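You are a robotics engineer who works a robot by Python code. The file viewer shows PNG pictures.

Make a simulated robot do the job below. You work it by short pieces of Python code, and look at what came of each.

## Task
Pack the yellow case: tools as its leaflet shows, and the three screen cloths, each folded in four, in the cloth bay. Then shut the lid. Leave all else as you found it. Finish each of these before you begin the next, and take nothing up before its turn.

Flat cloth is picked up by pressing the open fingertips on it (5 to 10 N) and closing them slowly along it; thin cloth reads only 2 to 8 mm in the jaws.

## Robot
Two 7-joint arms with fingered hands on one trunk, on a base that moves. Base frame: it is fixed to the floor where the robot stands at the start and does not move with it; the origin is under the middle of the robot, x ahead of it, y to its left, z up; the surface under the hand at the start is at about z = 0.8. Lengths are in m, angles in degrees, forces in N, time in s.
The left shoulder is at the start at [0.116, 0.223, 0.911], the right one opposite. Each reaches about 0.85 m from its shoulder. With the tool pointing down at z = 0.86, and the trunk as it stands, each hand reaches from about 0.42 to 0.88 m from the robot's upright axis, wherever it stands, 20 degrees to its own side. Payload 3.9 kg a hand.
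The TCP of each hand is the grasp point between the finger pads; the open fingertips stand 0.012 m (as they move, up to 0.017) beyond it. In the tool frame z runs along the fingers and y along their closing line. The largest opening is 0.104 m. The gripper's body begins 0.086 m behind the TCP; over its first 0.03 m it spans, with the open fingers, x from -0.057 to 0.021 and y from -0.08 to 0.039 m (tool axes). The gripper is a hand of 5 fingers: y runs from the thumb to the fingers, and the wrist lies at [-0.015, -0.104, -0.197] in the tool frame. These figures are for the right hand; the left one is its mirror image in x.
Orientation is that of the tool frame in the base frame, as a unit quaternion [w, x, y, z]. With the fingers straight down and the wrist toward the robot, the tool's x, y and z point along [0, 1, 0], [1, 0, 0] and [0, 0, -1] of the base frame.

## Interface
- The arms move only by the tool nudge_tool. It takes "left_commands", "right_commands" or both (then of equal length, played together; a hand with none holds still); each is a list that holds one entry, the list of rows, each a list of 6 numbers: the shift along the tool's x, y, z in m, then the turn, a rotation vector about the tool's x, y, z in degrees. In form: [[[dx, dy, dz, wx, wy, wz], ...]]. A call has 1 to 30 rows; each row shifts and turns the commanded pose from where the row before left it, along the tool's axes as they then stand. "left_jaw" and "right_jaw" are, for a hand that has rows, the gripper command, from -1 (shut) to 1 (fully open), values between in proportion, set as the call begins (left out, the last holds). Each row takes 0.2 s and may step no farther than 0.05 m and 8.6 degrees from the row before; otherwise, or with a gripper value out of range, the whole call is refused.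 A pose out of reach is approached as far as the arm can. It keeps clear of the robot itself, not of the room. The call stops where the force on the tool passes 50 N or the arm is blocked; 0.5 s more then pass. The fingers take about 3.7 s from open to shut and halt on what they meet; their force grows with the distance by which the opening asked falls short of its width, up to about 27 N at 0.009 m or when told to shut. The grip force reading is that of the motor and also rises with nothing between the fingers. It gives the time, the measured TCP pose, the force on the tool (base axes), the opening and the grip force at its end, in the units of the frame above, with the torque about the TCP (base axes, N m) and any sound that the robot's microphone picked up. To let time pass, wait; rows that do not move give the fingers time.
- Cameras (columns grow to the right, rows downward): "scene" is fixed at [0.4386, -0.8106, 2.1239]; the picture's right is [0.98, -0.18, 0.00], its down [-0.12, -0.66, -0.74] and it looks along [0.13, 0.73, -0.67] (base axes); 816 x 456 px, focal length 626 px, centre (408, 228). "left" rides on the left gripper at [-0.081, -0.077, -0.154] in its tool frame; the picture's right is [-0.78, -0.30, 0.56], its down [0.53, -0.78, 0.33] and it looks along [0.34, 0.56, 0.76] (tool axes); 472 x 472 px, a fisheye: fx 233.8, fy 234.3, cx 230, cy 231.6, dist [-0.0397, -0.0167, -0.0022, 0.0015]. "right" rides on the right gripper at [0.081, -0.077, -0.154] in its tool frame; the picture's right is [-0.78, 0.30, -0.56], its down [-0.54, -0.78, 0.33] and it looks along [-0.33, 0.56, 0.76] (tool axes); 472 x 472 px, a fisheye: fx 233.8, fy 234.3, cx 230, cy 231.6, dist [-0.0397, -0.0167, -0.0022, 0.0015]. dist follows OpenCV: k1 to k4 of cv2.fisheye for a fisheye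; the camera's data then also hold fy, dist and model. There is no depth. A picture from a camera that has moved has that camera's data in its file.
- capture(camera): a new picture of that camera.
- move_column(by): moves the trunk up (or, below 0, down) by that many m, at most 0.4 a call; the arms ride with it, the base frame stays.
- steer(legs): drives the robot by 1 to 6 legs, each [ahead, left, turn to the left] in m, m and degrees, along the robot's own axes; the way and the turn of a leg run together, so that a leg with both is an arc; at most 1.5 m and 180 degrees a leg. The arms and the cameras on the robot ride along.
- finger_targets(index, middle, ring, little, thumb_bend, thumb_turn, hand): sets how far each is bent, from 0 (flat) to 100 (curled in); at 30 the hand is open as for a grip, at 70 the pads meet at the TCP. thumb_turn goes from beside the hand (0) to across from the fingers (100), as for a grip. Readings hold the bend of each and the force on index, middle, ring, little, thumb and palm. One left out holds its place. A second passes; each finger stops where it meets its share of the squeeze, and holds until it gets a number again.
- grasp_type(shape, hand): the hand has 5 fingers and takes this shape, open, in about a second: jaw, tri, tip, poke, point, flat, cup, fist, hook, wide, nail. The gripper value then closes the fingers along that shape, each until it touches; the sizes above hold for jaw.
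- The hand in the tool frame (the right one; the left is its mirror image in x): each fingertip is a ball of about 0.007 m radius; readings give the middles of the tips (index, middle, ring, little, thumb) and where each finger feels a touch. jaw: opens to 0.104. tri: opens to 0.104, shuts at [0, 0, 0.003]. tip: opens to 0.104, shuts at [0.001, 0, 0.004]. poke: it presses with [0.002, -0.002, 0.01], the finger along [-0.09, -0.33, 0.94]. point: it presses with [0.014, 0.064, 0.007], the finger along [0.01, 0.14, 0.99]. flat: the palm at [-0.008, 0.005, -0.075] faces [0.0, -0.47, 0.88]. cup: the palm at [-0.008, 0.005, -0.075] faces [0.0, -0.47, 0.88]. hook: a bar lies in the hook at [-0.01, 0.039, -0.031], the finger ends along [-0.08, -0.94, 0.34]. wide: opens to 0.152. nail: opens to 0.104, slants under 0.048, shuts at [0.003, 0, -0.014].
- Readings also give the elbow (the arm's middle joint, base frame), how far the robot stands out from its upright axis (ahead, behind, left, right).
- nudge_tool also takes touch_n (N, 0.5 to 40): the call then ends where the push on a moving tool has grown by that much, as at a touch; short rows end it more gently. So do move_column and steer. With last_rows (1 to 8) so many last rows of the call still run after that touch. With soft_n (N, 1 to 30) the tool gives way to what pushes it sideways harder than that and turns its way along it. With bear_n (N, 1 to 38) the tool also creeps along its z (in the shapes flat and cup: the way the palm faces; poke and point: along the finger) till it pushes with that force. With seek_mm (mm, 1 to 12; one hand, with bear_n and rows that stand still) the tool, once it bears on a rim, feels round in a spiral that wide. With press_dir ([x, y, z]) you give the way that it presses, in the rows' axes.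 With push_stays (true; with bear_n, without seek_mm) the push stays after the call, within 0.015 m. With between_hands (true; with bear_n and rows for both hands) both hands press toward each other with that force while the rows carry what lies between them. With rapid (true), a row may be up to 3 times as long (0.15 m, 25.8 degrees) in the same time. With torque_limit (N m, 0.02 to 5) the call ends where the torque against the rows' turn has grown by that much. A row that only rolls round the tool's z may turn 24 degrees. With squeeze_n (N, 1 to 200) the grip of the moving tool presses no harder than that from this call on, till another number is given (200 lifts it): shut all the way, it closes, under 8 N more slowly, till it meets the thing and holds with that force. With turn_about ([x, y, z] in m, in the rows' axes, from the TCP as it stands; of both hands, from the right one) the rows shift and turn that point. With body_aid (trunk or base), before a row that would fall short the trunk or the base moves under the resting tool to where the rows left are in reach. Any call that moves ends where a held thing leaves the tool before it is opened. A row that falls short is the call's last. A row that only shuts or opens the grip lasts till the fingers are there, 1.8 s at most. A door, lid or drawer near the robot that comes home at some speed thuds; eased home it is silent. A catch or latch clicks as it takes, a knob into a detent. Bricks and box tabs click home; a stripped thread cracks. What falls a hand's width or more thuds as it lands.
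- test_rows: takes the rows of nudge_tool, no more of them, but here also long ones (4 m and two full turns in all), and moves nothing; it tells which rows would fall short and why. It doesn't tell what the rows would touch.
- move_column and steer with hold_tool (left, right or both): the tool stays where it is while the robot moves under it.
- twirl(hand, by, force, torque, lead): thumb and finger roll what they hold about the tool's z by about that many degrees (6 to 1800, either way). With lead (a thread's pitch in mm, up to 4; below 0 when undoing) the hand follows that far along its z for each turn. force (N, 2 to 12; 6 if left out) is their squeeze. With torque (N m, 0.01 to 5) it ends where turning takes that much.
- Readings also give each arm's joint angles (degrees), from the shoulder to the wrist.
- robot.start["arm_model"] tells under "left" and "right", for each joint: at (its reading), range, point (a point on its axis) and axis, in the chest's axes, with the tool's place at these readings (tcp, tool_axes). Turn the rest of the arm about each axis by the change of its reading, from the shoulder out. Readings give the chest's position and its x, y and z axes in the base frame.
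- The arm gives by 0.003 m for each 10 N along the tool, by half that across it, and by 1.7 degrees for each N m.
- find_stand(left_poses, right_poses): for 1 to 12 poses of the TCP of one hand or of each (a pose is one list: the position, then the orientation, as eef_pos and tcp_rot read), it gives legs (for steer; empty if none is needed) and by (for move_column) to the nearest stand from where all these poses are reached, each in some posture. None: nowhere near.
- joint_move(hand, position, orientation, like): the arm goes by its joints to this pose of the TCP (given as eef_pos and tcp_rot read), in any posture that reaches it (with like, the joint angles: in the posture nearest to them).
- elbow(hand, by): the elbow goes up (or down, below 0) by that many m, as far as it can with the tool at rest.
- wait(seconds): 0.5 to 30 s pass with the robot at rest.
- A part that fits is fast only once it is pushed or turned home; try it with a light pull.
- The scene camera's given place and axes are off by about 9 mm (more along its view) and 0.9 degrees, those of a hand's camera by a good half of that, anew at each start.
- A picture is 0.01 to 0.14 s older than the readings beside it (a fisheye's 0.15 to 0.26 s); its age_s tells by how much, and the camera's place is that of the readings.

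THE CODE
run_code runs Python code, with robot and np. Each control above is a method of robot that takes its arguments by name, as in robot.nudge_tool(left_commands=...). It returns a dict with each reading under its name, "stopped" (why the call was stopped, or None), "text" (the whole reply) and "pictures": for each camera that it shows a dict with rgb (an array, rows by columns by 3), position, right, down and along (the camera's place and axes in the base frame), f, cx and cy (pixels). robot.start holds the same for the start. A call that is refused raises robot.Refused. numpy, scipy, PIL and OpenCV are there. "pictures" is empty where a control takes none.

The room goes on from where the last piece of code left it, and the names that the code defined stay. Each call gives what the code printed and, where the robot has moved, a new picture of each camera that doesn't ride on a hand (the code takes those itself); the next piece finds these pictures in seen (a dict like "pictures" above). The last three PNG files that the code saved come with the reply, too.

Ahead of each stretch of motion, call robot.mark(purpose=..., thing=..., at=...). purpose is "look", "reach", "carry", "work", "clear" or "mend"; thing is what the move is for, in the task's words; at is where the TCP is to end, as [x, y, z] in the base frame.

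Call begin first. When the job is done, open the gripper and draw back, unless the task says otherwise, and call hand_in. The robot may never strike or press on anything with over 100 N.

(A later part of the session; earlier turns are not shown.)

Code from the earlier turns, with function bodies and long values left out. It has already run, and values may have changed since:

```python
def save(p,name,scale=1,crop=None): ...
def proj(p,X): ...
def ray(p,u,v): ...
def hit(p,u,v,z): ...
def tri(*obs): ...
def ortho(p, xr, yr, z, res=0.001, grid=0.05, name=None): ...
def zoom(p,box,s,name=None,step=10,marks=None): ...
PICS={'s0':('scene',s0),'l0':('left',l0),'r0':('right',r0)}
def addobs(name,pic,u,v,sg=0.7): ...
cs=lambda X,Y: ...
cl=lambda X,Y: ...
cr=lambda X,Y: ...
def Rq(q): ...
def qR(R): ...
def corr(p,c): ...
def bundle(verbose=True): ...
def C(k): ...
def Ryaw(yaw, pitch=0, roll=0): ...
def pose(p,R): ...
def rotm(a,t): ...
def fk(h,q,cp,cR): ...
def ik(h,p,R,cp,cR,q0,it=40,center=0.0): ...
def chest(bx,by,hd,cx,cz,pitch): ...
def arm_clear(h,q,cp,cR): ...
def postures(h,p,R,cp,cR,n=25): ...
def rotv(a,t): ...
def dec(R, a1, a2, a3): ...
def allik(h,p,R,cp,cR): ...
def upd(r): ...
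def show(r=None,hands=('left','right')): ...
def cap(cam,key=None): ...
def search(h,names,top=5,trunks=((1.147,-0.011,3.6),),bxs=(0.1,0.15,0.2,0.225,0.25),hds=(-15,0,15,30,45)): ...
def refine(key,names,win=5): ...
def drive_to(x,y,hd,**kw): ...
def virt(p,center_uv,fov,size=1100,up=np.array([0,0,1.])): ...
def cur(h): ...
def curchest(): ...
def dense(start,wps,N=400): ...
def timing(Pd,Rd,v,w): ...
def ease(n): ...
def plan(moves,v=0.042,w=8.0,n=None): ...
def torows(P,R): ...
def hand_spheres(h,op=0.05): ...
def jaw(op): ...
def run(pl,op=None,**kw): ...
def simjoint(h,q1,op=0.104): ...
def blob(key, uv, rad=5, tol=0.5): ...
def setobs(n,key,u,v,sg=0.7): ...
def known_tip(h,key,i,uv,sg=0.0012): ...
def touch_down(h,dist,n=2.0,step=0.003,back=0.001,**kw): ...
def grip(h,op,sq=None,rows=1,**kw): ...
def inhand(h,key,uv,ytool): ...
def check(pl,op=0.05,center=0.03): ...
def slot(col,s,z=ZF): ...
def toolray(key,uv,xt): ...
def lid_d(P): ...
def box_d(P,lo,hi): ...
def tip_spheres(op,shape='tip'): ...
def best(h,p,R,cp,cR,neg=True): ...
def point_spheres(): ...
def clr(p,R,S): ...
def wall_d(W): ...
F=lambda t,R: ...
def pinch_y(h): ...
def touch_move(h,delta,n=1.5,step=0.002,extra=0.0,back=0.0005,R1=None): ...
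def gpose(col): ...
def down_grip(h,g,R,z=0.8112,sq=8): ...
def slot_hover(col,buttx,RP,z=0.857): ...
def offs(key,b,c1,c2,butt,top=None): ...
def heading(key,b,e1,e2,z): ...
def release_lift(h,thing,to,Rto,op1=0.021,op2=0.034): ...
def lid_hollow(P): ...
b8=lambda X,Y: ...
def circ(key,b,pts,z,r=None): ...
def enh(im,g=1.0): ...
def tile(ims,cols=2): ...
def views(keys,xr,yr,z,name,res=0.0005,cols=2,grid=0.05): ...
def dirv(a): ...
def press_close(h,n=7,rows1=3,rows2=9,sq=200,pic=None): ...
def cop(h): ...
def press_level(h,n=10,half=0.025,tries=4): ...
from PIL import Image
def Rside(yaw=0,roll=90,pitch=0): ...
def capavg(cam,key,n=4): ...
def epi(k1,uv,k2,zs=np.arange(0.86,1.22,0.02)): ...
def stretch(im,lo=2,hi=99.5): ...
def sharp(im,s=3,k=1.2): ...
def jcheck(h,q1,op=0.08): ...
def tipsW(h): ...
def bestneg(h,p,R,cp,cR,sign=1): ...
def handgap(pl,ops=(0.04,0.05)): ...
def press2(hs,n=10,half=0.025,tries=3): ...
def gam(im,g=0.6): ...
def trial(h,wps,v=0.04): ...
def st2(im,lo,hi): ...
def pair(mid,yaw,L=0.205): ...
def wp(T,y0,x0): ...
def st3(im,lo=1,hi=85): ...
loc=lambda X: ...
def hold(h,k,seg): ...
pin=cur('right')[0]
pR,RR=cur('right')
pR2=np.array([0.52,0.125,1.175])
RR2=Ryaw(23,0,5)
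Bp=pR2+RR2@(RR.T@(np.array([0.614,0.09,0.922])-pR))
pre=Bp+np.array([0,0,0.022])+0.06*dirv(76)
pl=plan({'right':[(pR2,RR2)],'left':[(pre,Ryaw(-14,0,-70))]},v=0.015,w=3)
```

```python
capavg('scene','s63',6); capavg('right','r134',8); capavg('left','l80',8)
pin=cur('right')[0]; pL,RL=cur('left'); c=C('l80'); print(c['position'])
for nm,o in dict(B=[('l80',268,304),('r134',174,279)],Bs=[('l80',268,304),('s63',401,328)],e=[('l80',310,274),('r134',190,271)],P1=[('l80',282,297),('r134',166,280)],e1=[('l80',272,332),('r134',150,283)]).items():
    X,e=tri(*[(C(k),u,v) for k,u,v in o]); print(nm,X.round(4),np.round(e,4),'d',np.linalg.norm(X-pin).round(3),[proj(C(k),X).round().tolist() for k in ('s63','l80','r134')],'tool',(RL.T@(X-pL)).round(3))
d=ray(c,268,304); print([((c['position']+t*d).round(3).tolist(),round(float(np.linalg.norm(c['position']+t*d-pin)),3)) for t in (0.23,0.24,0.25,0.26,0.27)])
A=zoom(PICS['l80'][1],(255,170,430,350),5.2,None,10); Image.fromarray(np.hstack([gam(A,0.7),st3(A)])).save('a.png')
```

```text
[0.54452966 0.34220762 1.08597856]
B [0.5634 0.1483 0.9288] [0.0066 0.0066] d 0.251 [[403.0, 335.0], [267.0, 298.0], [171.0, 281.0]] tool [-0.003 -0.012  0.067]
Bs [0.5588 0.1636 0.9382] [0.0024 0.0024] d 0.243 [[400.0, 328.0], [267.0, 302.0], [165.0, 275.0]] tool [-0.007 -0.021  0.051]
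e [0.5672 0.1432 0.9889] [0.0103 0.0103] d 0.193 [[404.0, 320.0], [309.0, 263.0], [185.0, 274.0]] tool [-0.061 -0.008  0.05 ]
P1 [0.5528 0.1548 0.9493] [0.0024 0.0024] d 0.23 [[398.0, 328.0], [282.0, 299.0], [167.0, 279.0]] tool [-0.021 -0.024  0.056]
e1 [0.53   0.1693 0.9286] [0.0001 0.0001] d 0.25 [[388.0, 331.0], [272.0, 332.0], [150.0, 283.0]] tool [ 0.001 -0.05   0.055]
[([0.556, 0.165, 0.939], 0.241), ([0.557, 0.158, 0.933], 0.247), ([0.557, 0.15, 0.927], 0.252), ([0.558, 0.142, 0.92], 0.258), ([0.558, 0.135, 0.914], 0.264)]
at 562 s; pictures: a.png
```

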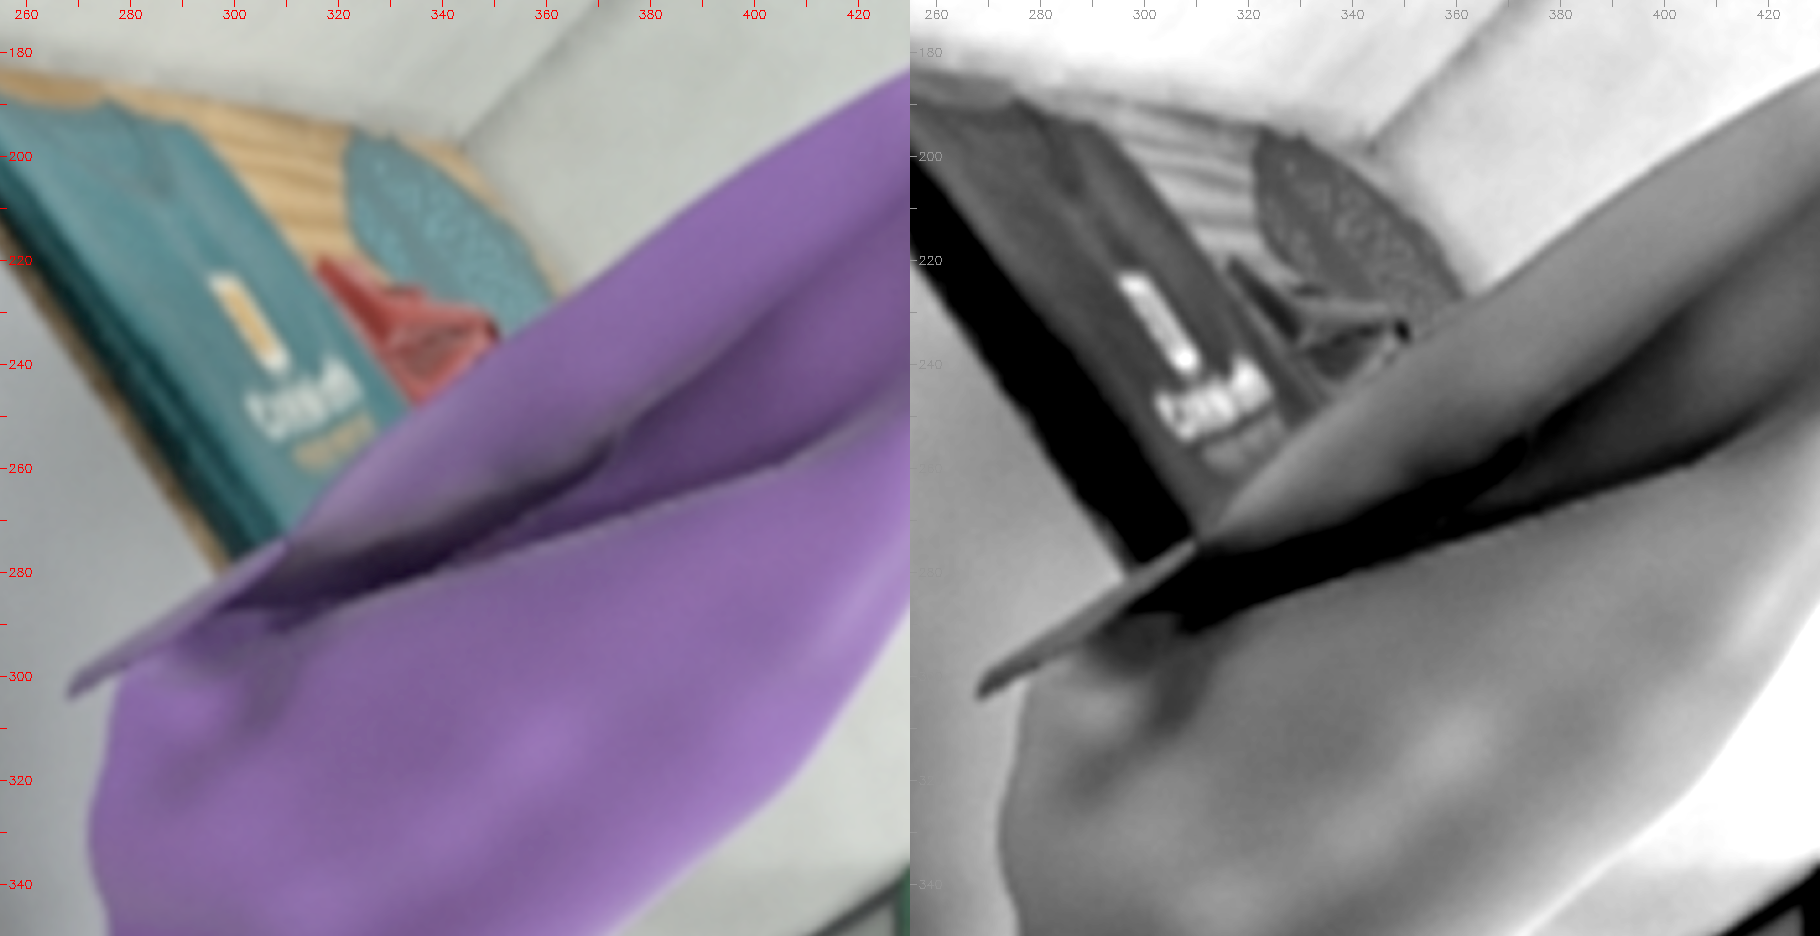

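```python
def curve(pts,n=200):
    P=np.array(pts,float); t=np.r_[0,np.cumsum(np.linalg.norm(np.diff(P,axis=0),axis=1))]; tt=np.linspace(0,t[-1],n)
    return np.stack([np.interp(tt,t,P[:,k]) for k in (0,1)],1)
def match(k1,uv,k2,cv_):
    best_=None
    for u,v in cv_:
        X,e=tri((C(k1),*uv),(C(k2),u,v))
        if best_ is None or e[0]<best_[1]: best_=(X,e[0],(round(u),round(v)))
    return best_
cB=curve([(160,288),(174,279),(182,273.5),(192,269),(202,266.5),(212,265.5),(219,267)])
cP=curve([(152,281),(163,279),(174,280),(186,278),(200,276),(212,273.5),(226,271)])
sB=curve([(401,330),(400.5,320),(401,310),(399.5,298),(397,289),(393,284)])
for uv in ((290,288),(310,274),(320,261),(335,249),(365,227),(400,200),(430,184)):
    X,e,m=match('l80',uv,'r134',cB); X2,e2,m2=match('l80',uv,'s63',sB); print('B',uv,X.round(3),round(e,4),m,'| scene',X2.round(3),round(e2,4),m2, 'd',np.linalg.norm(X-pin).round(3))
for uv in ((308,291),(325,284),(345,277),(375,267),(405,258),(430,248)):
    X,e,m=match('l80',uv,'r134',cP); print('P',uv,X.round(3),round(e,4),m,'d',np.linalg.norm(X-pin).round(3))
```

```text
B (290, 288) [0.558 0.148 0.959] 0.0001 (173, 279) | scene [0.558 0.144 0.957] 0.0 (401, 330) d 0.22
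B (310, 274) [0.558 0.148 0.986] 0.0 (178, 276) | scene [0.558 0.142 0.983] 0.0 (401, 323) d 0.194
B (320, 261) [0.562 0.147 1.001] 0.0001 (183, 273) | scene [0.555 0.218 1.032] 0.0 (394, 285) d 0.179
B (335, 249) [0.562 0.145 1.019] 0.0001 (188, 271) | scene [0.561 0.153 1.022] 0.0 (401, 308) d 0.162
B (365, 227) [0.559 0.143 1.053] 0.0001 (196, 268) | scene [0.559 0.148 1.054] 0.0 (400, 301) d 0.129
B (400, 200) [0.556 0.136 1.093] 0.0 (210, 266) | scene [0.554 0.149 1.092] 0.0006 (397, 289) d 0.09
B (430, 184) [0.545 0.132 1.126] 0.0008 (219, 267) | scene [0.546 0.126 1.127] 0.0 (395, 286) d 0.055
P (308, 291) [0.546 0.153 0.977] 0.0 (169, 280) d 0.201
P (325, 284) [0.542 0.151 0.995] 0.0001 (171, 280) d 0.183
P (345, 277) [0.536 0.15  1.014] 0.0001 (172, 280) d 0.163
P (375, 267) [0.527 0.15  1.042] 0.0 (173, 280) d 0.136
P (405, 258) [0.517 0.152 1.068] 0.0001 (172, 280) d 0.11
P (430, 248) [0.509 0.153 1.091] 0.0 (173, 280) d 0.089
at 562 s; pictures: none, as the robot has not moved
```

```python
RLg=Ryaw(-14,0,-72)
pl=plan({'left':[(np.array([0.580,0.195,1.012]),RLg),(np.array([0.572,0.168,1.034]),RLg),(np.array([0.562,0.124,1.034]),RLg)]},v=0.016,w=3)
pr=cur('right'); n=len(pl['left'][0]); g=handgap({'left':pl['left'],'right':(np.repeat(pr[0][None],n,0),np.repeat(pr[1][None],n,0))},(0.027,0)); print(g.round(3))
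if check(pl,0.027) and g.min()>0.03:
    robot.mark(purpose='mend',thing='purple screen cloth',at=[0.562,0.124,1.034])
    r=run(pl); show(r,('left',))
    for i in range(2): capavg('scene','s64',3); capavg('right','r135',3); capavg('left','l81',4)
    Image.fromarray(np.hstack([gam(zoom(PICS['l81'][1],(130,170,370,410),3.8,None,20),0.7),zoom(PICS['r135'][1],(110,210,240,340),7.016,None,10)[:912]])).save('a.png')
    Image.fromarray(gam(zoom(PICS['s64'][1],(350,265,440,380),8,None,10),0.8)).save('c.png')
```

```text
[0.197 0.195 0.19  0.185 0.173 0.157 0.143 0.131 0.124 0.116 0.104 0.098]
left rows 11 ok True jmargin 24 arm-lid 0.078 hand-lid 0.076 (row 0) zmin 0.901 wall 0.298 elbz 1.04 q [83.0, 37.0, -86.0, 95.0, 115.0, -15.0, 44.0] elb [0.32 0.58 1.1 ]
test: every row is in reach
t 564.3 stopped None base [0.035, 0.1757, 1.2] chest [0.0244, 0.1726, 1.1478]
left [0.563, 0.1241, 1.0347] yaw -13.9 z [-0.23 -0.92 -0.31] F [-0.2, 1.1, -0.1] open 0.0273 gf 0.1 ff [0.1, 0.1, 0.1, 0.0, 0.1, 0.0] 
   q [89.2, 36.1, -95.2, 94.8, 132.8, -10.0, 30.5] elb [0.329, 0.579, 1.1231]
at 566 s; pictures: scene, a.png, c.png
```

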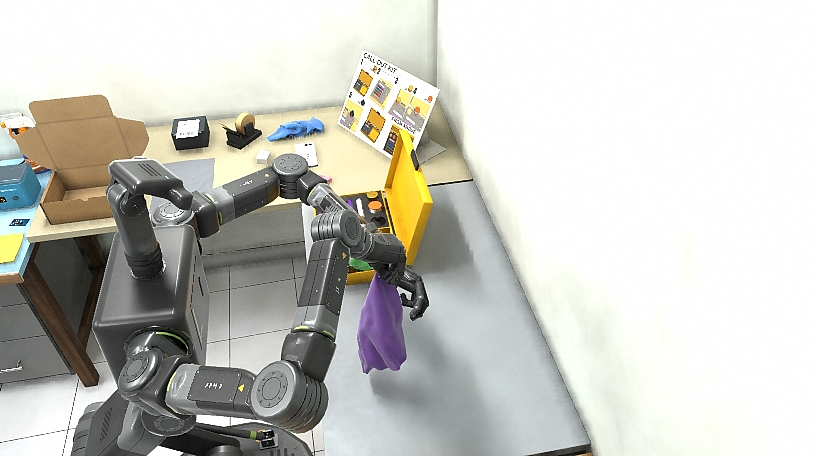

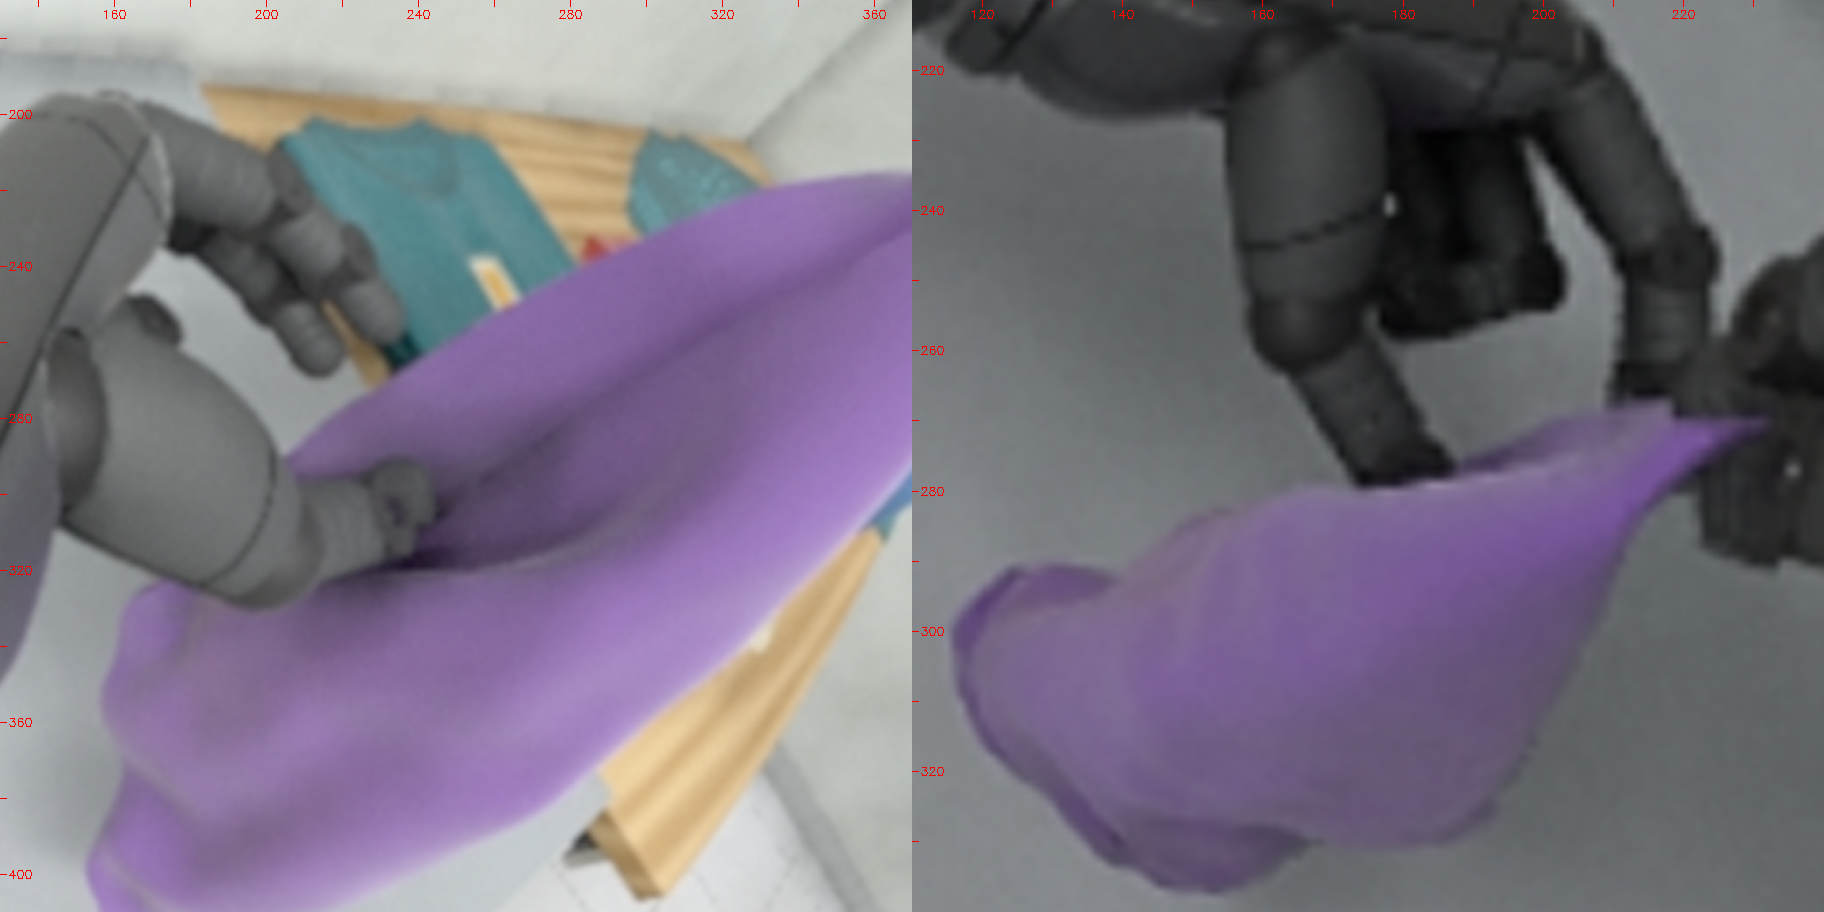

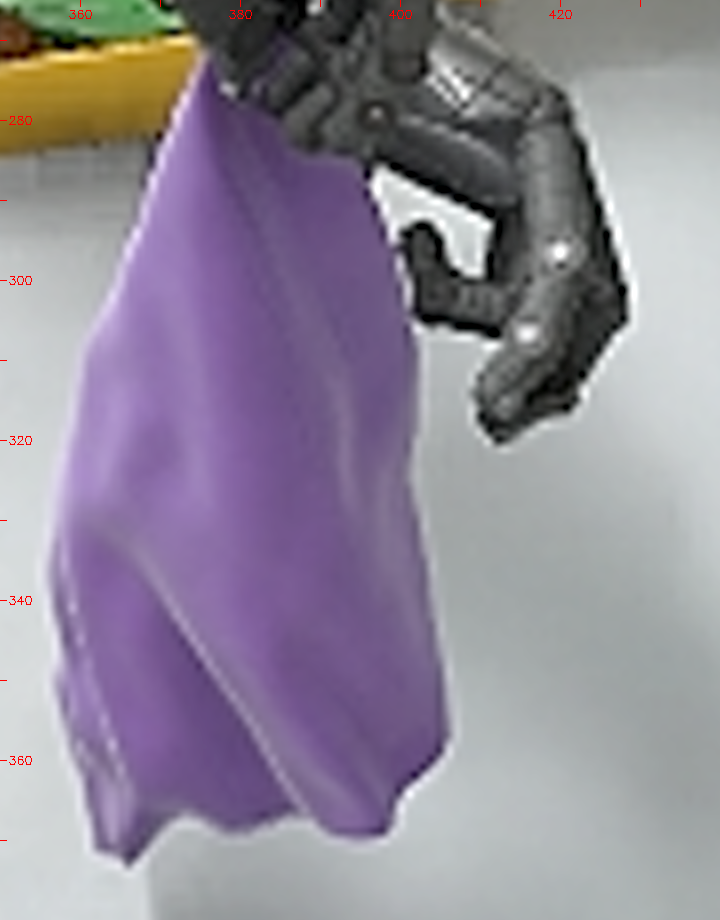

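```python
pL,RL=cur('left')
sB=curve([(404,340),(402,330),(401.5,324),(402.3,315),(402,305),(399.5,295),(396,287),(393,284)])
cB=curve([(176,281),(188,276),(200,270.5),(210,268),(219,267)])
for uv in ((207,289),(220,278),(238,267),(270,250),(310,229),(350,217)):
    X2,e2,m2=match('l81',uv,'s64',sB); X,e,m=match('l81',uv,'r135',cB); print(uv,X2.round(3),round(e2,4),m2,(RL.T@(X2-pL)).round(3),'|',X.round(3),round(e,4),m,(RL.T@(X-pL)).round(3))
print([proj(C('s64'),t).round() for t in tipsW('left')])
```

```text
(207, 289) [0.562 0.139 1.024] 0.0 (402, 312) [ 0.015 -0.004 -0.011] | [0.563 0.138 1.022] 0.0001 (192, 274) [ 0.016 -0.003 -0.008]
(220, 278) [0.562 0.138 1.042] 0.0001 (402, 307) [-0.003 -0.004 -0.015] | [0.563 0.137 1.041] 0.0 (197, 272) [-0.002 -0.003 -0.013]
(238, 267) [0.55  0.166 1.087] 0.0 (394, 285) [-0.038 -0.023 -0.052] | [0.56  0.136 1.061] 0.0 (202, 270) [-0.022 -0.006 -0.018]
(270, 250) [0.557 0.124 1.085] 0.0 (401, 299) [-0.048 -0.005 -0.014] | [0.555 0.134 1.091] 0.0 (210, 268) [-0.051 -0.01  -0.024]
(310, 229) [0.554 0.107 1.113] 0.0 (400, 296) [-0.08  -0.005 -0.006] | [0.548 0.131 1.121] 0.0006 (219, 267) [-0.081 -0.017 -0.03 ]
(350, 217) [0.55  0.049 1.133] 0.0 (402, 311) [-0.117  0.005  0.042] | [0.535 0.134 1.145] 0.0022 (219, 267) [-0.104 -0.03  -0.037]
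[array([412., 315.]), array([412., 317.]), array([403., 296.]), array([403., 295.]), array([394., 315.])]
at 566 s; pictures: none, as the robot has not moved
```

```python
pl=plan({'left':[(np.array([0.578,0.121,1.005]),RLg),(np.array([0.584,0.123,0.975]),RLg),(np.array([0.586,0.125,0.950]),RLg)]},v=0.012,w=3)
if check(pl,0.027):
    robot.mark(purpose='mend',thing='purple screen cloth',at=[0.586,0.125,0.95])
    r=run(pl); show(r,('left',))
    for i in range(2): capavg('scene','s65',3); capavg('right','r136',3); capavg('left','l82',4)
    Image.fromarray(np.hstack([gam(zoom(PICS['l82'][1],(130,170,370,410),3.8,None,20),0.7),zoom(PICS['r136'][1],(110,210,240,340),7.016,None,10)[:912]])).save('a.png')
    Image.fromarray(gam(zoom(PICS['s65'][1],(350,265,440,380),8,None,10),0.8)).save('c.png')
```

```text
left rows 9 ok True jmargin 33 arm-lid 0.126 hand-lid 0.126 (row 9) zmin 0.901 wall 0.303 elbz 1.02 q [66.0, 31.0, -75.0, 83.0, 121.0, -21.0, 23.0] elb [0.32 0.55 1.02]
test: every row is in reach
t 567.6 stopped None base [0.035, 0.1757, 1.2] chest [0.0245, 0.1728, 1.1474]
left [0.5862, 0.1249, 0.9502] yaw -13.9 z [-0.23 -0.92 -0.31] F [-0.5, 1.4, -0.2] open 0.0273 gf 0.0 ff [0.0, 0.1, 0.0, 0.0, 0.0, 0.1] 
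   q [71.6, 31.5, -83.1, 83.4, 133.5, -16.3, 14.6] elb [0.324, 0.556, 1.04]
at 568 s; pictures: scene, a.png, c.png
```

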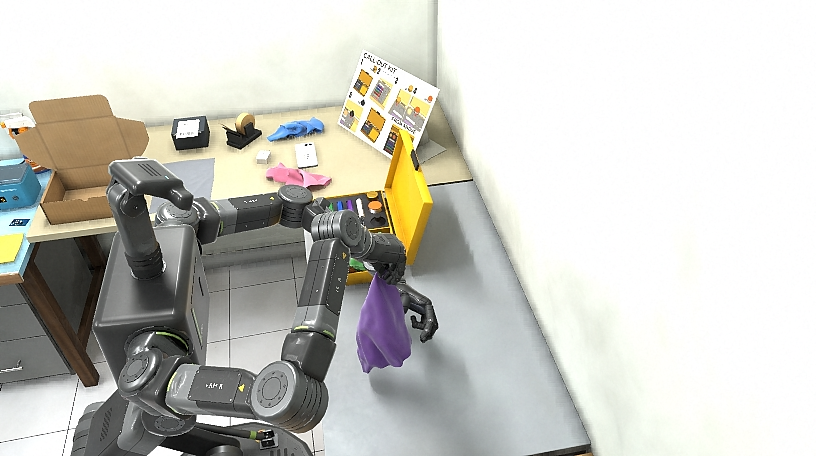

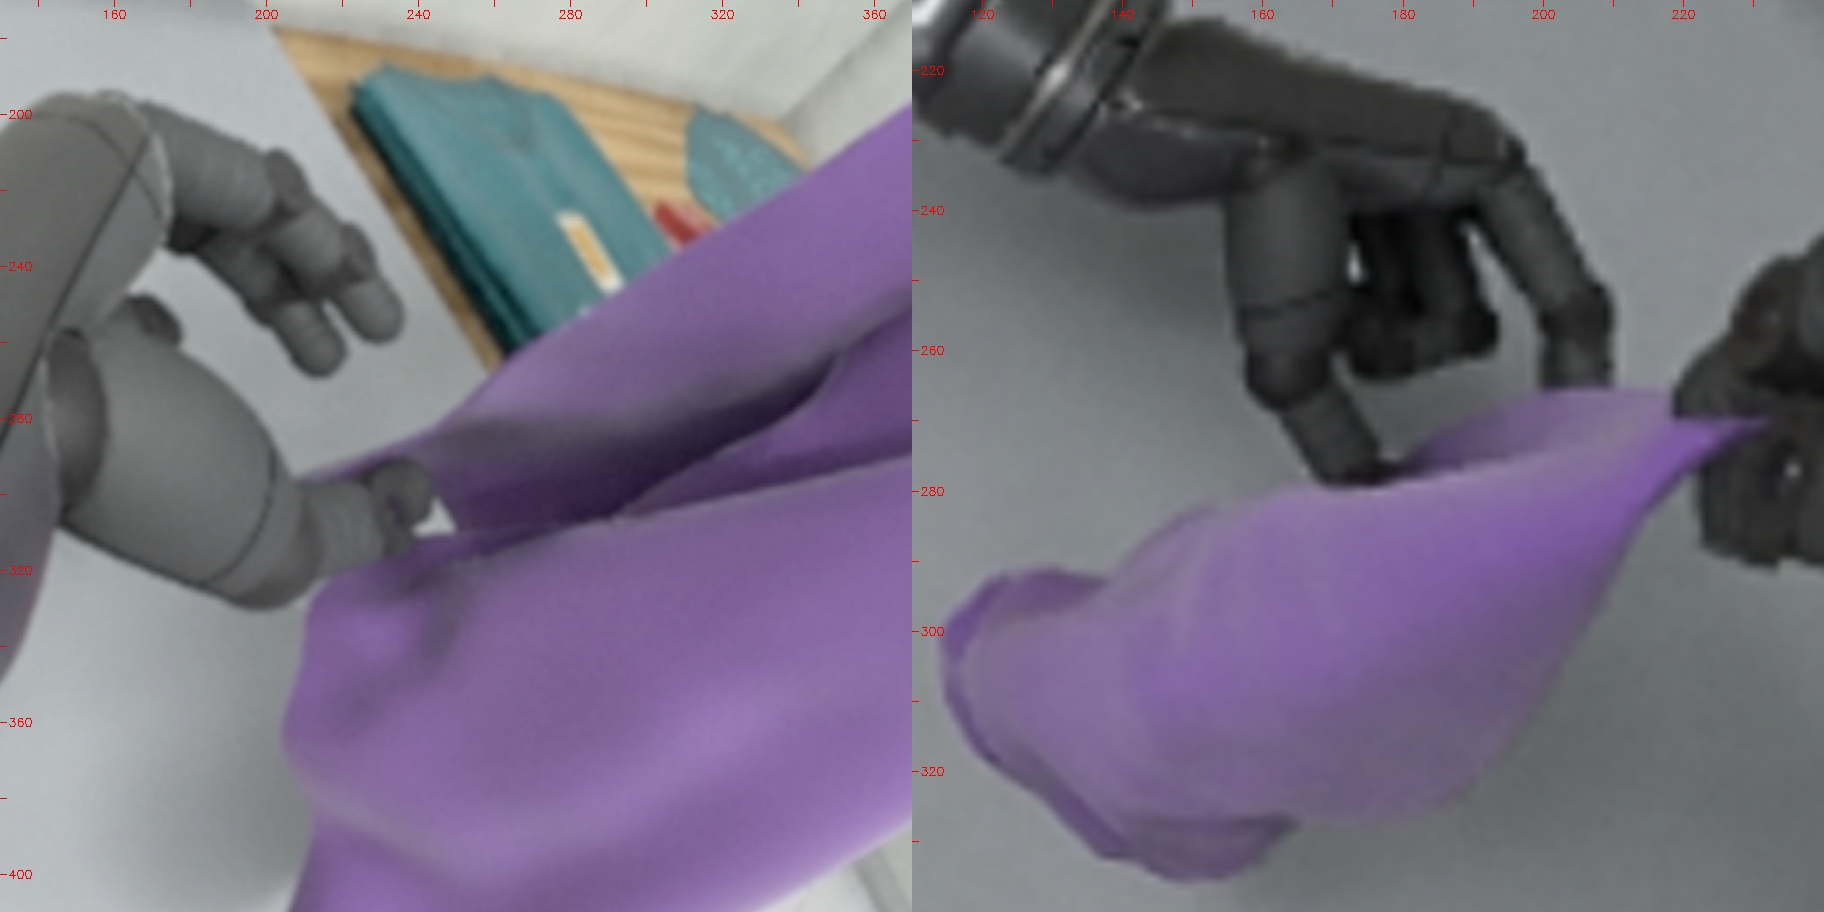

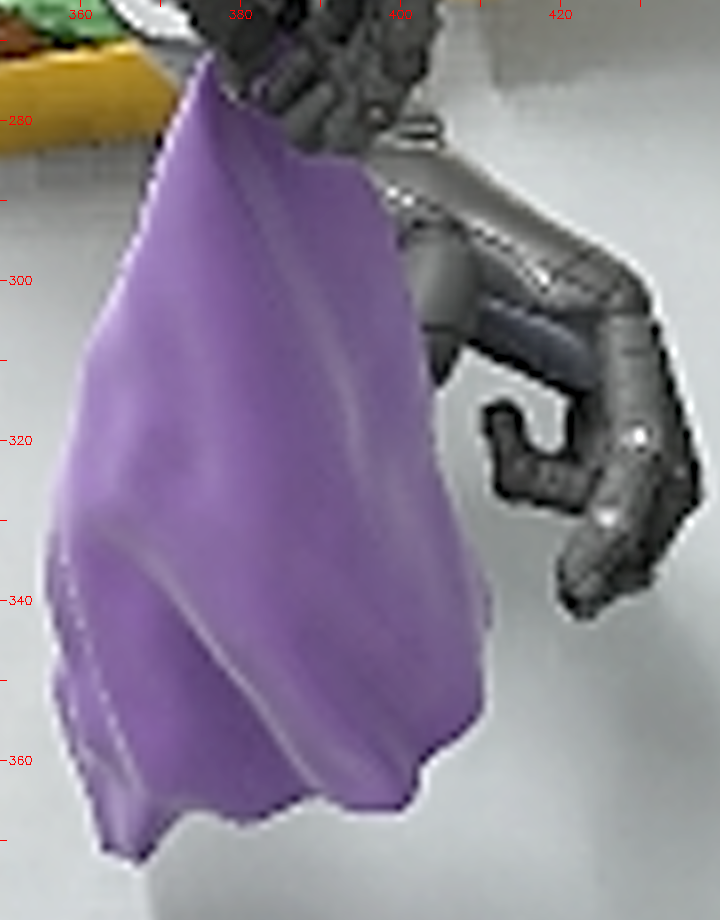

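```python
pL,RL=cur('left'); c=C('l82')
sB=curve([(404,357),(410,353),(410.5,346),(411.3,341),(409,332),(405,323),(403.5,312),(401,300),(397,289)])
for uv in ((211,294),(230,288),(246,282),(262,264),(245,302),(250,310)):
    X2,e2,m2=match('l82',uv,'s65',sB); print(uv,X2.round(3),round(e2,4),m2,(RL.T@(X2-pL)).round(3))
    o=RL.T@(c['position']-pL); d=RL.T@ray(c,*uv); print('     on plane y=-0.011:',(o+d*(-0.011-o[1])/d[1]).round(3))
```

```text
(211, 294) [0.57  0.169 0.974] 0.0 (404, 316) [-0.01  -0.026 -0.044]
     on plane y=-0.011: [ 0.012 -0.011 -0.011]
(230, 288) [0.577 0.125 0.949] 0.0 (410, 337) [ 0.001 -0.009  0.002]
     on plane y=-0.011: [-0.002 -0.011 -0.003]
(246, 282) [0.57  0.137 0.977] 0.0 (406, 325) [-0.023 -0.019 -0.016]
     on plane y=-0.011: [-0.015 -0.011  0.002]
(262, 264) [0.566 0.162 1.014] 0.0 (403, 307) [-0.051 -0.028 -0.049]
     on plane y=-0.011: [-0.038 -0.011 -0.012]
(245, 302) [0.565 0.092 0.926] 0.0002 (407, 355) [ 0.012 -0.013  0.043]
     on plane y=-0.011: [ 0.014 -0.011  0.048]
(250, 310) [0.556 0.089 0.923] 0.0002 (404, 357) [ 0.012 -0.021  0.048]
     on plane y=-0.011: [ 0.03  -0.011  0.085]
at 568 s; pictures: none, as the robot has not moved
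```

```python
robot.mark(purpose='mend',thing='purple screen cloth',at=[0.582,0.119,0.948])
r=upd(robot.nudge_tool(left_commands=[[[0,-0.002,0.004,0,0,0],[0,-0.002,0.003,0,0,0],[0,0,0,0,0,0],[0,0,0,0,0,0],[0,0,0,0,0,0],[0,0,0,0,0,0],[0,0,0,0,0,0]]],left_jaw=-1)); show(r)
capavg('scene','s66',3); capavg('right','r137',3); capavg('left','l83',4)
Image.fromarray(np.hstack([gam(zoom(PICS['l83'][1],(130,170,370,410),3.8,None,20),0.7),zoom(PICS['r137'][1],(110,210,240,340),7.016,None,10)[:912]])).save('a.png')
Image.fromarray(gam(zoom(PICS['s66'][1],(350,265,440,380),8,None,10),0.8)).save('c.png')
print(np.linalg.norm(cur('left')[0]-cur('right')[0]))
```

```text
t 570.0 stopped None base [0.035, 0.1757, 1.2] chest [0.0245, 0.1727, 1.1475]
left [0.5805, 0.1192, 0.9478] yaw -13.9 z [-0.23 -0.92 -0.31] F [-0.5, 1.3, 0.3] open 0.0 gf 27.0 ff [0.0, 0.0, 0.0, 0.0, 0.1, 0.1] 
   q [71.8, 31.4, -84.2, 84.6, 132.9, -14.7, 15.6] elb [0.325, 0.556, 1.04]
right [0.5198, 0.1241, 1.1744] yaw 23.0 z [-0.03  0.08 -1.  ] F [0.1, -0.5, -0.4] open 0.0 gf 26.4 ff [0.1, 0.0, 0.1, 0.1, 0.0, 0.0] 
   q [117.3, 33.7, -79.7, 98.5, 89.6, -80.6, 48.3] elb [0.328, -0.21, 1.263]
0.2346402778723211
at 571 s; pictures: scene, a.png, c.png
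```

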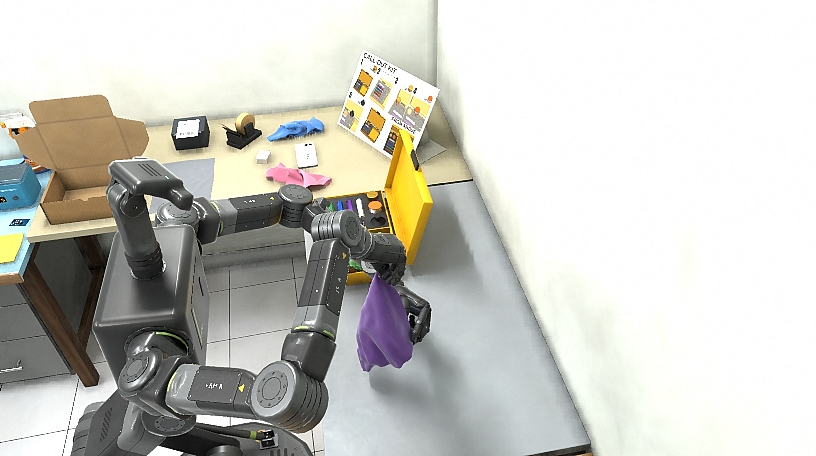

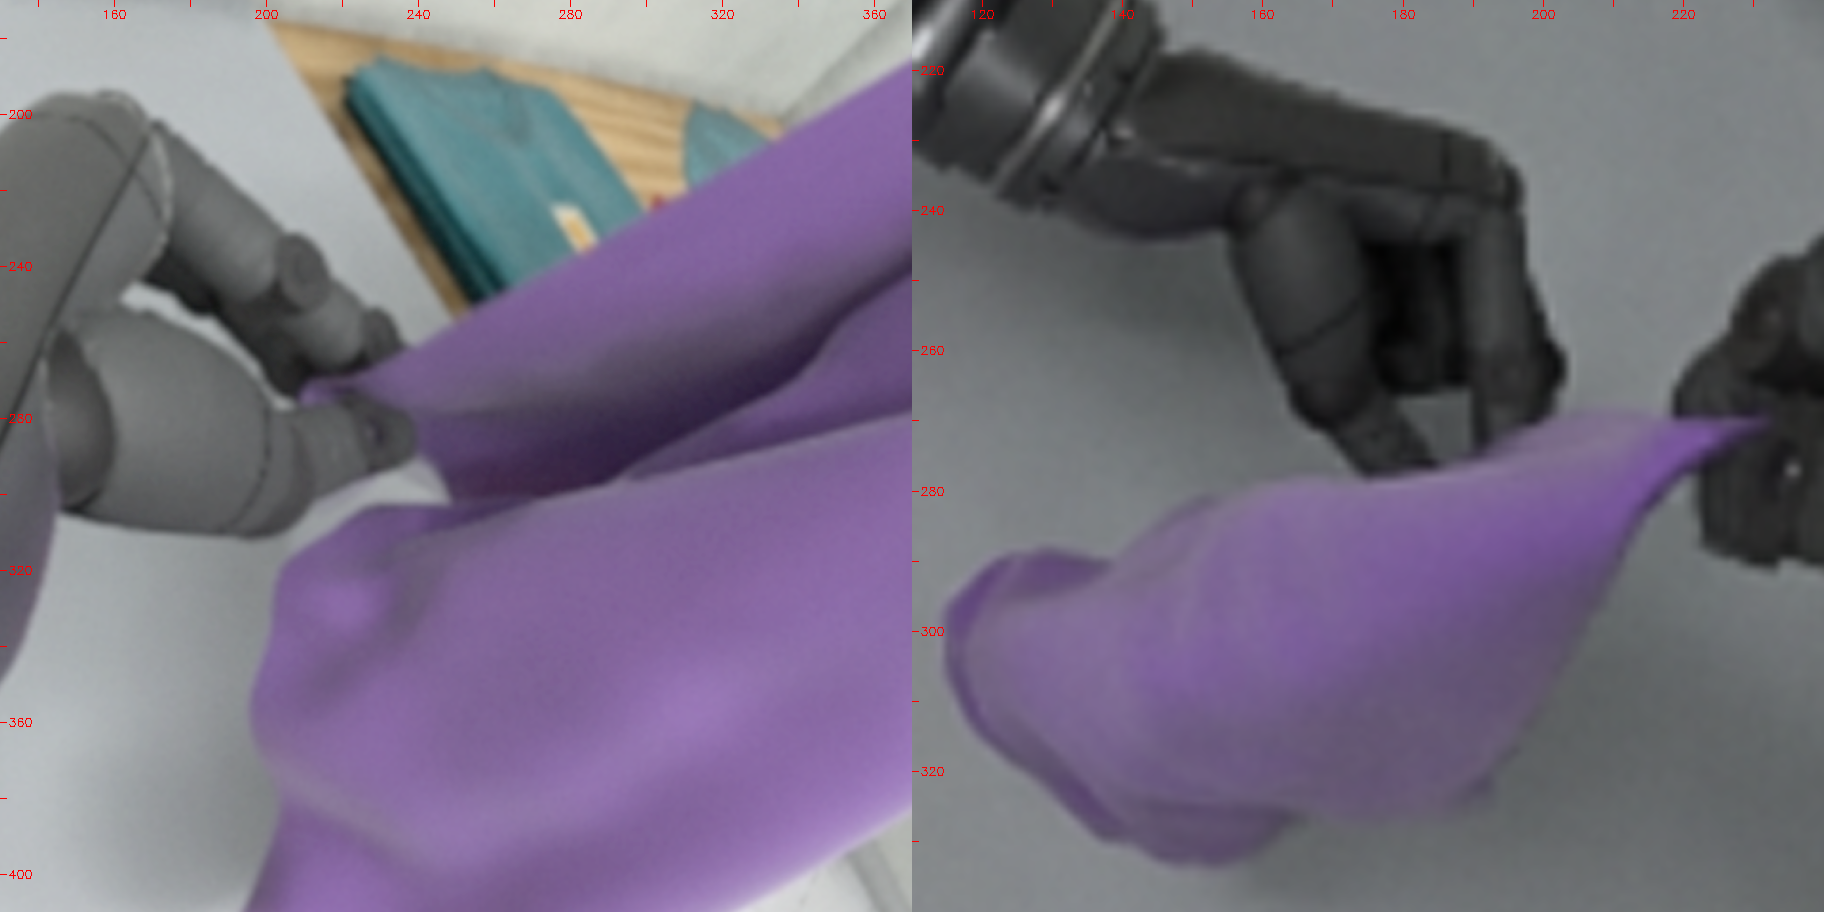

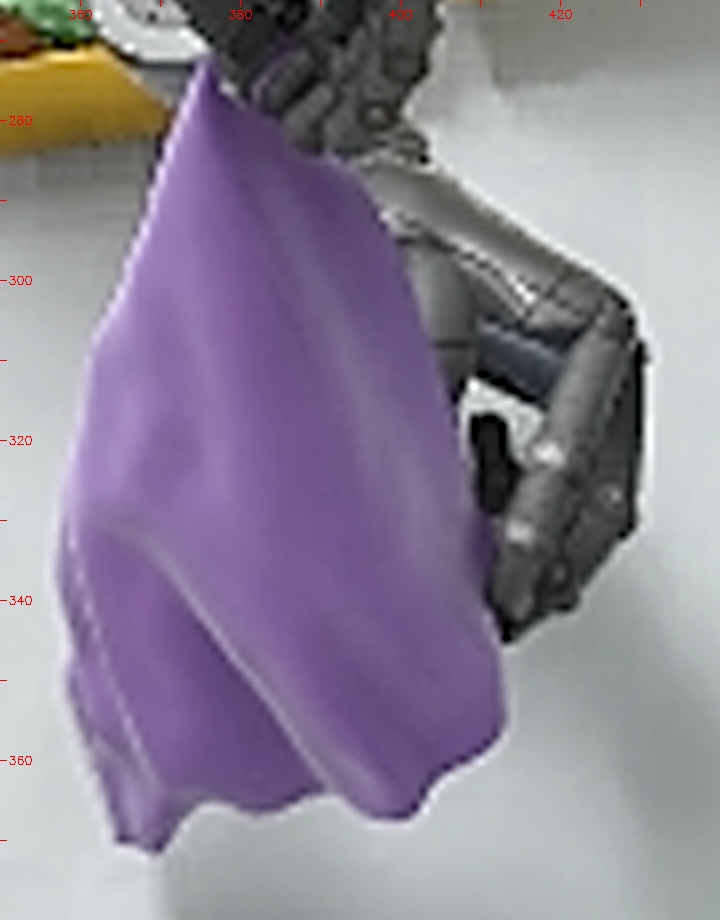

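```python
pL,_=cur('left'); pR,_=cur('right'); d0=(pL-pR)/np.linalg.norm(pL-pR); d1=np.array([0,1.,0])
ang=np.arccos(d0@d1); wl=[];wr=[]
for s in (0.2,0.4,0.6,0.8,1.0):
    d=(np.sin((1-s)*ang)*d0+np.sin(s*ang)*d1)/np.sin(ang); L=0.2346-0.0126*min(1,s/0.4)
    rr=pR+(np.array([0.595,0.055,1.115])-pR)*s
    wr.append((rr,Ryaw(23+70*s,-8*s,5-5*s))); wl.append((rr+L*d,Ryaw(-14+9*s,0,-72+67*s)))
pl=plan({'left':wl,'right':wr},v=0.022,w=5)
ok=check(pl,0.0); g=handgap(pl,(0,0)); d=np.linalg.norm(pl['left'][0]-pl['right'][0],axis=1); print(g.round(3),d.round(3))
if ok and g.min()>0.035 and d.max()<0.2355:
    robot.mark(purpose='work',thing='purple screen cloth',at=[0.595,0.277,1.115])
    r=run(pl); show(r)
    for i in range(2): capavg('scene','s67',2); capavg('right','r138',2); capavg('left','l84',2)
    Image.fromarray(zoom(PICS['s67'][1],(340,220,470,400),6,None,10)).save('a.png')
    Image.fromarray(tile([zoom(PICS['l84'][1],(0,0,472,472),2,None,20),gam(zoom(PICS['r138'][1],(0,0,472,472),2,None,20),0.8)],2)).save('b.png')
```

```text
left rows 16 ok True jmargin 33 arm-lid 0.117 hand-lid 0.115 (row 10) zmin 0.899 wall 0.299 elbz 1.04 q [124.0, 32.0, -103.0, 91.0, 88.0, -67.0, 57.0] elb [0.31 0.56 1.29]
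right rows 16 ok True jmargin 22 arm-lid 0.444 hand-lid 0.366 (row 3) zmin 1.102 wall 0.285 elbz 1.17 q [96.0, 28.0, -61.0, 57.0, 115.0, -93.0, -55.0] elb [ 0.37 -0.18  1.17]
test: every row is in reach
[0.128 0.13  0.134 0.139 0.144 0.148 0.147 0.147 0.148 0.148 0.149 0.152
 0.153 0.151 0.148 0.148 0.148] [0.235 0.232 0.23  0.228 0.228 0.225 0.223 0.222 0.222 0.222 0.222 0.223
 0.223 0.221 0.22  0.221 0.222]
t 575.4 stopped None base [0.035, 0.1757, 1.2] chest [0.025, 0.1726, 1.1472]
left [0.595, 0.2767, 1.1148] yaw -5.0 z [-0.01 -0.09 -1.  ] F [-0.3, -2.3, -1.4] open 0.0 gf 26.8 ff [0.0, 0.0, 0.1, 0.1, 0.0, 0.0] 
   q [138.7, 25.8, -125.8, 91.1, 103.1, -51.3, 55.8] elb [0.276, 0.529, 1.351]
right [0.5951, 0.0553, 1.1152] yaw 92.9 z [-0.01  0.14 -0.99] F [-0.1, 2.8, 0.6] open 0.0 gf 27.0 ff [0.0, 0.0, 0.0, 0.1, 0.0, 0.2] 
   q [97.9, 29.7, -65.7, 58.8, 118.6, -90.7, -55.1] elb [0.362, -0.19, 1.176]
at 577 s; pictures: scene, a.png, b.png
```

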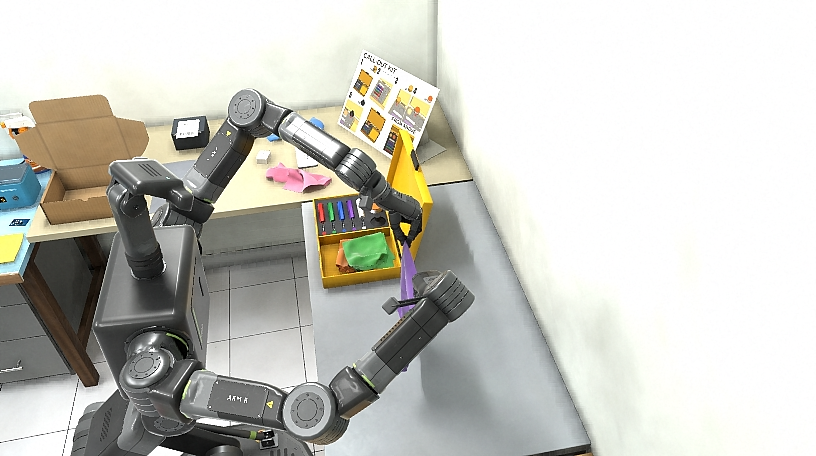

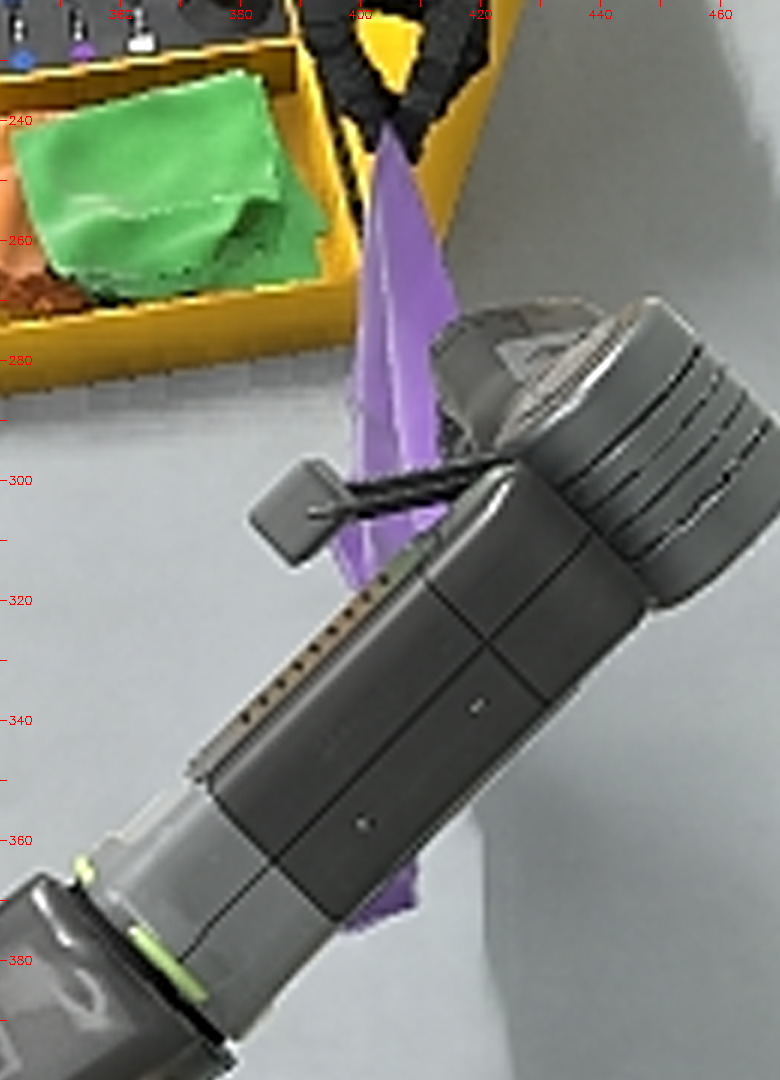

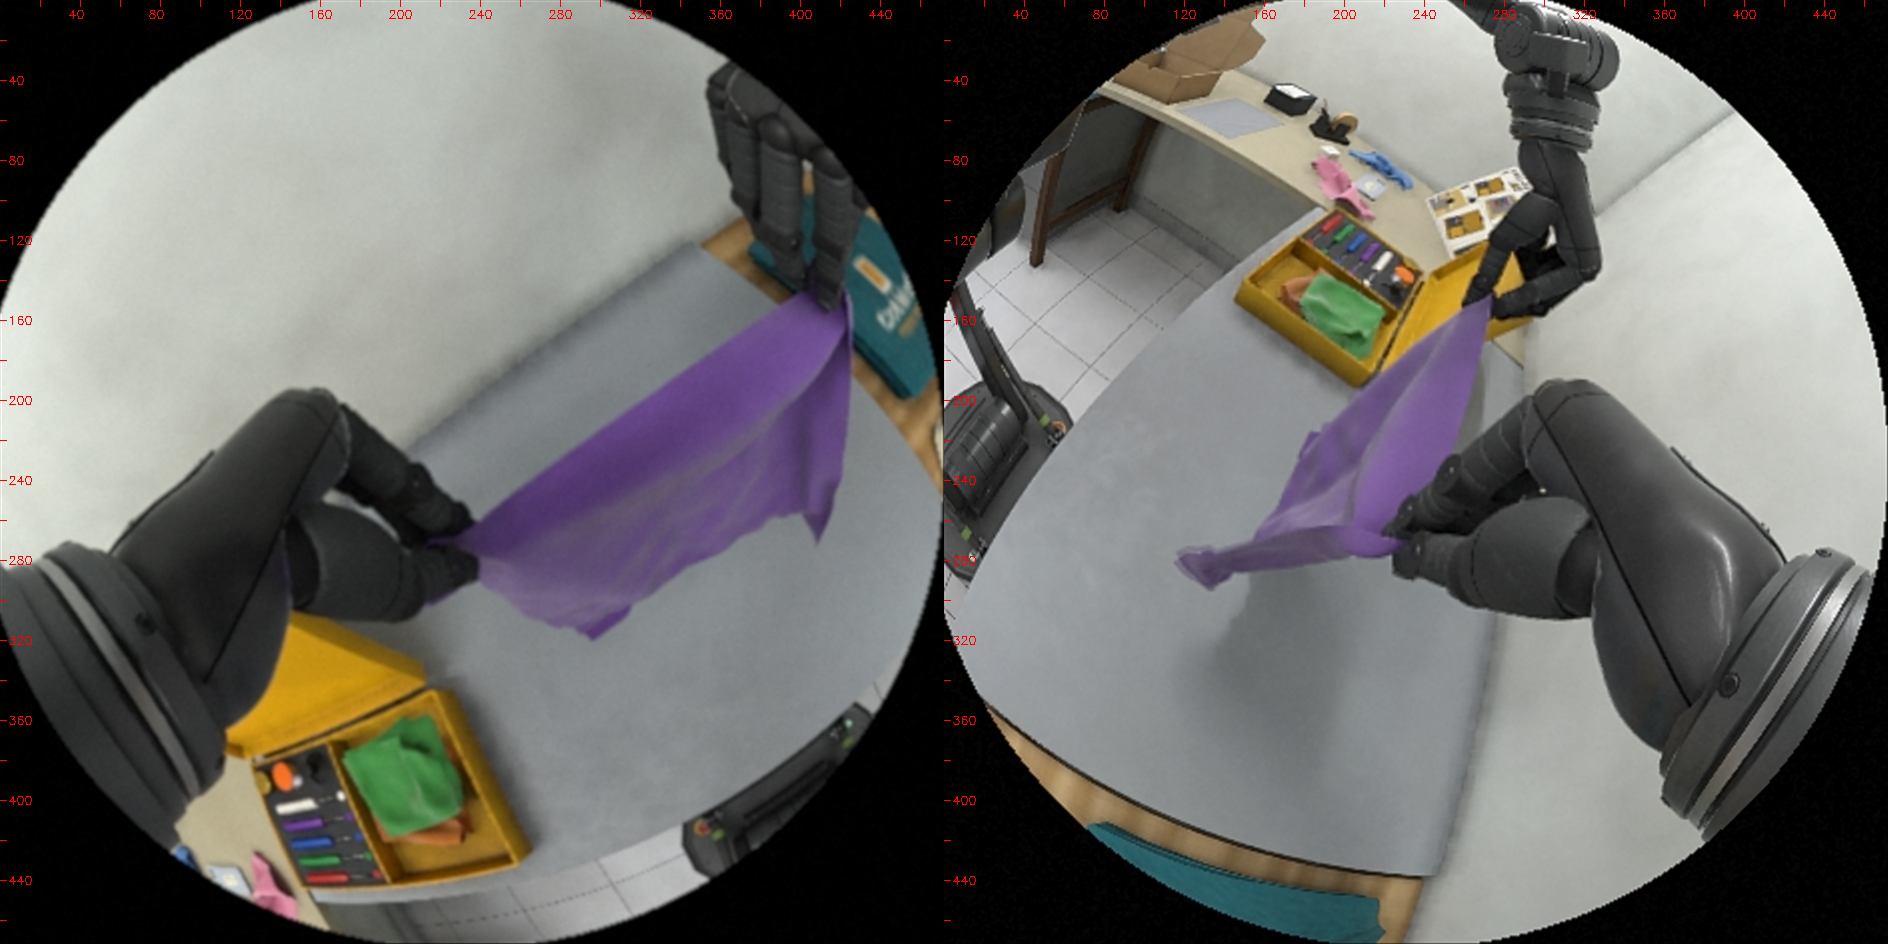

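```python
capavg('scene','s67',5); capavg('right','r138',6); capavg('left','l84',6)
A=zoom(PICS['l84'][1],(340,135,440,285),6.5,None,10); B=zoom(PICS['r138'][1],(105,200,255,305),7,None,10)
B=np.vstack([B,np.zeros((A.shape[0]-B.shape[0],B.shape[1],3),np.uint8)])
Image.fromarray(np.hstack([gam(A,0.7),gam(B,0.8)])).save('a.png')
for uv in ((116,280),(135,293),(122,274),(140,290)):
    X,e=tri((C('l84'),409.5,272),(C('r138'),*uv)); print(uv,X.round(3),np.round(e,4),proj(C('s67'),X).round())
X,e=tri((C('l84'),409.5,272),(C('s67'),397,375)); print(X.round(3),e,proj(C('r138'),X).round())
X,e=tri((C('l84'),297,320),(C('r138'),184,215)); print('P4',X.round(3),e)
```

```text
(116, 280) [0.519 0.076 0.898] [0.0014 0.0014] [390. 370.]
(135, 293) [0.537 0.075 0.905] [0.0195 0.0195] [397. 368.]
(122, 274) [0.521 0.083 0.918] [0.0032 0.0032] [389. 363.]
(140, 290) [0.538 0.08  0.919] [0.0212 0.0212] [397. 363.]
[0.527 0.07  0.884] [0.008766927749968442, 0.008766927749968375] [116. 287.]
P4 [0.569 0.281 0.883] [0.0003043032323112275, 0.0003043032323112428]
at 581 s; pictures: a.png
```

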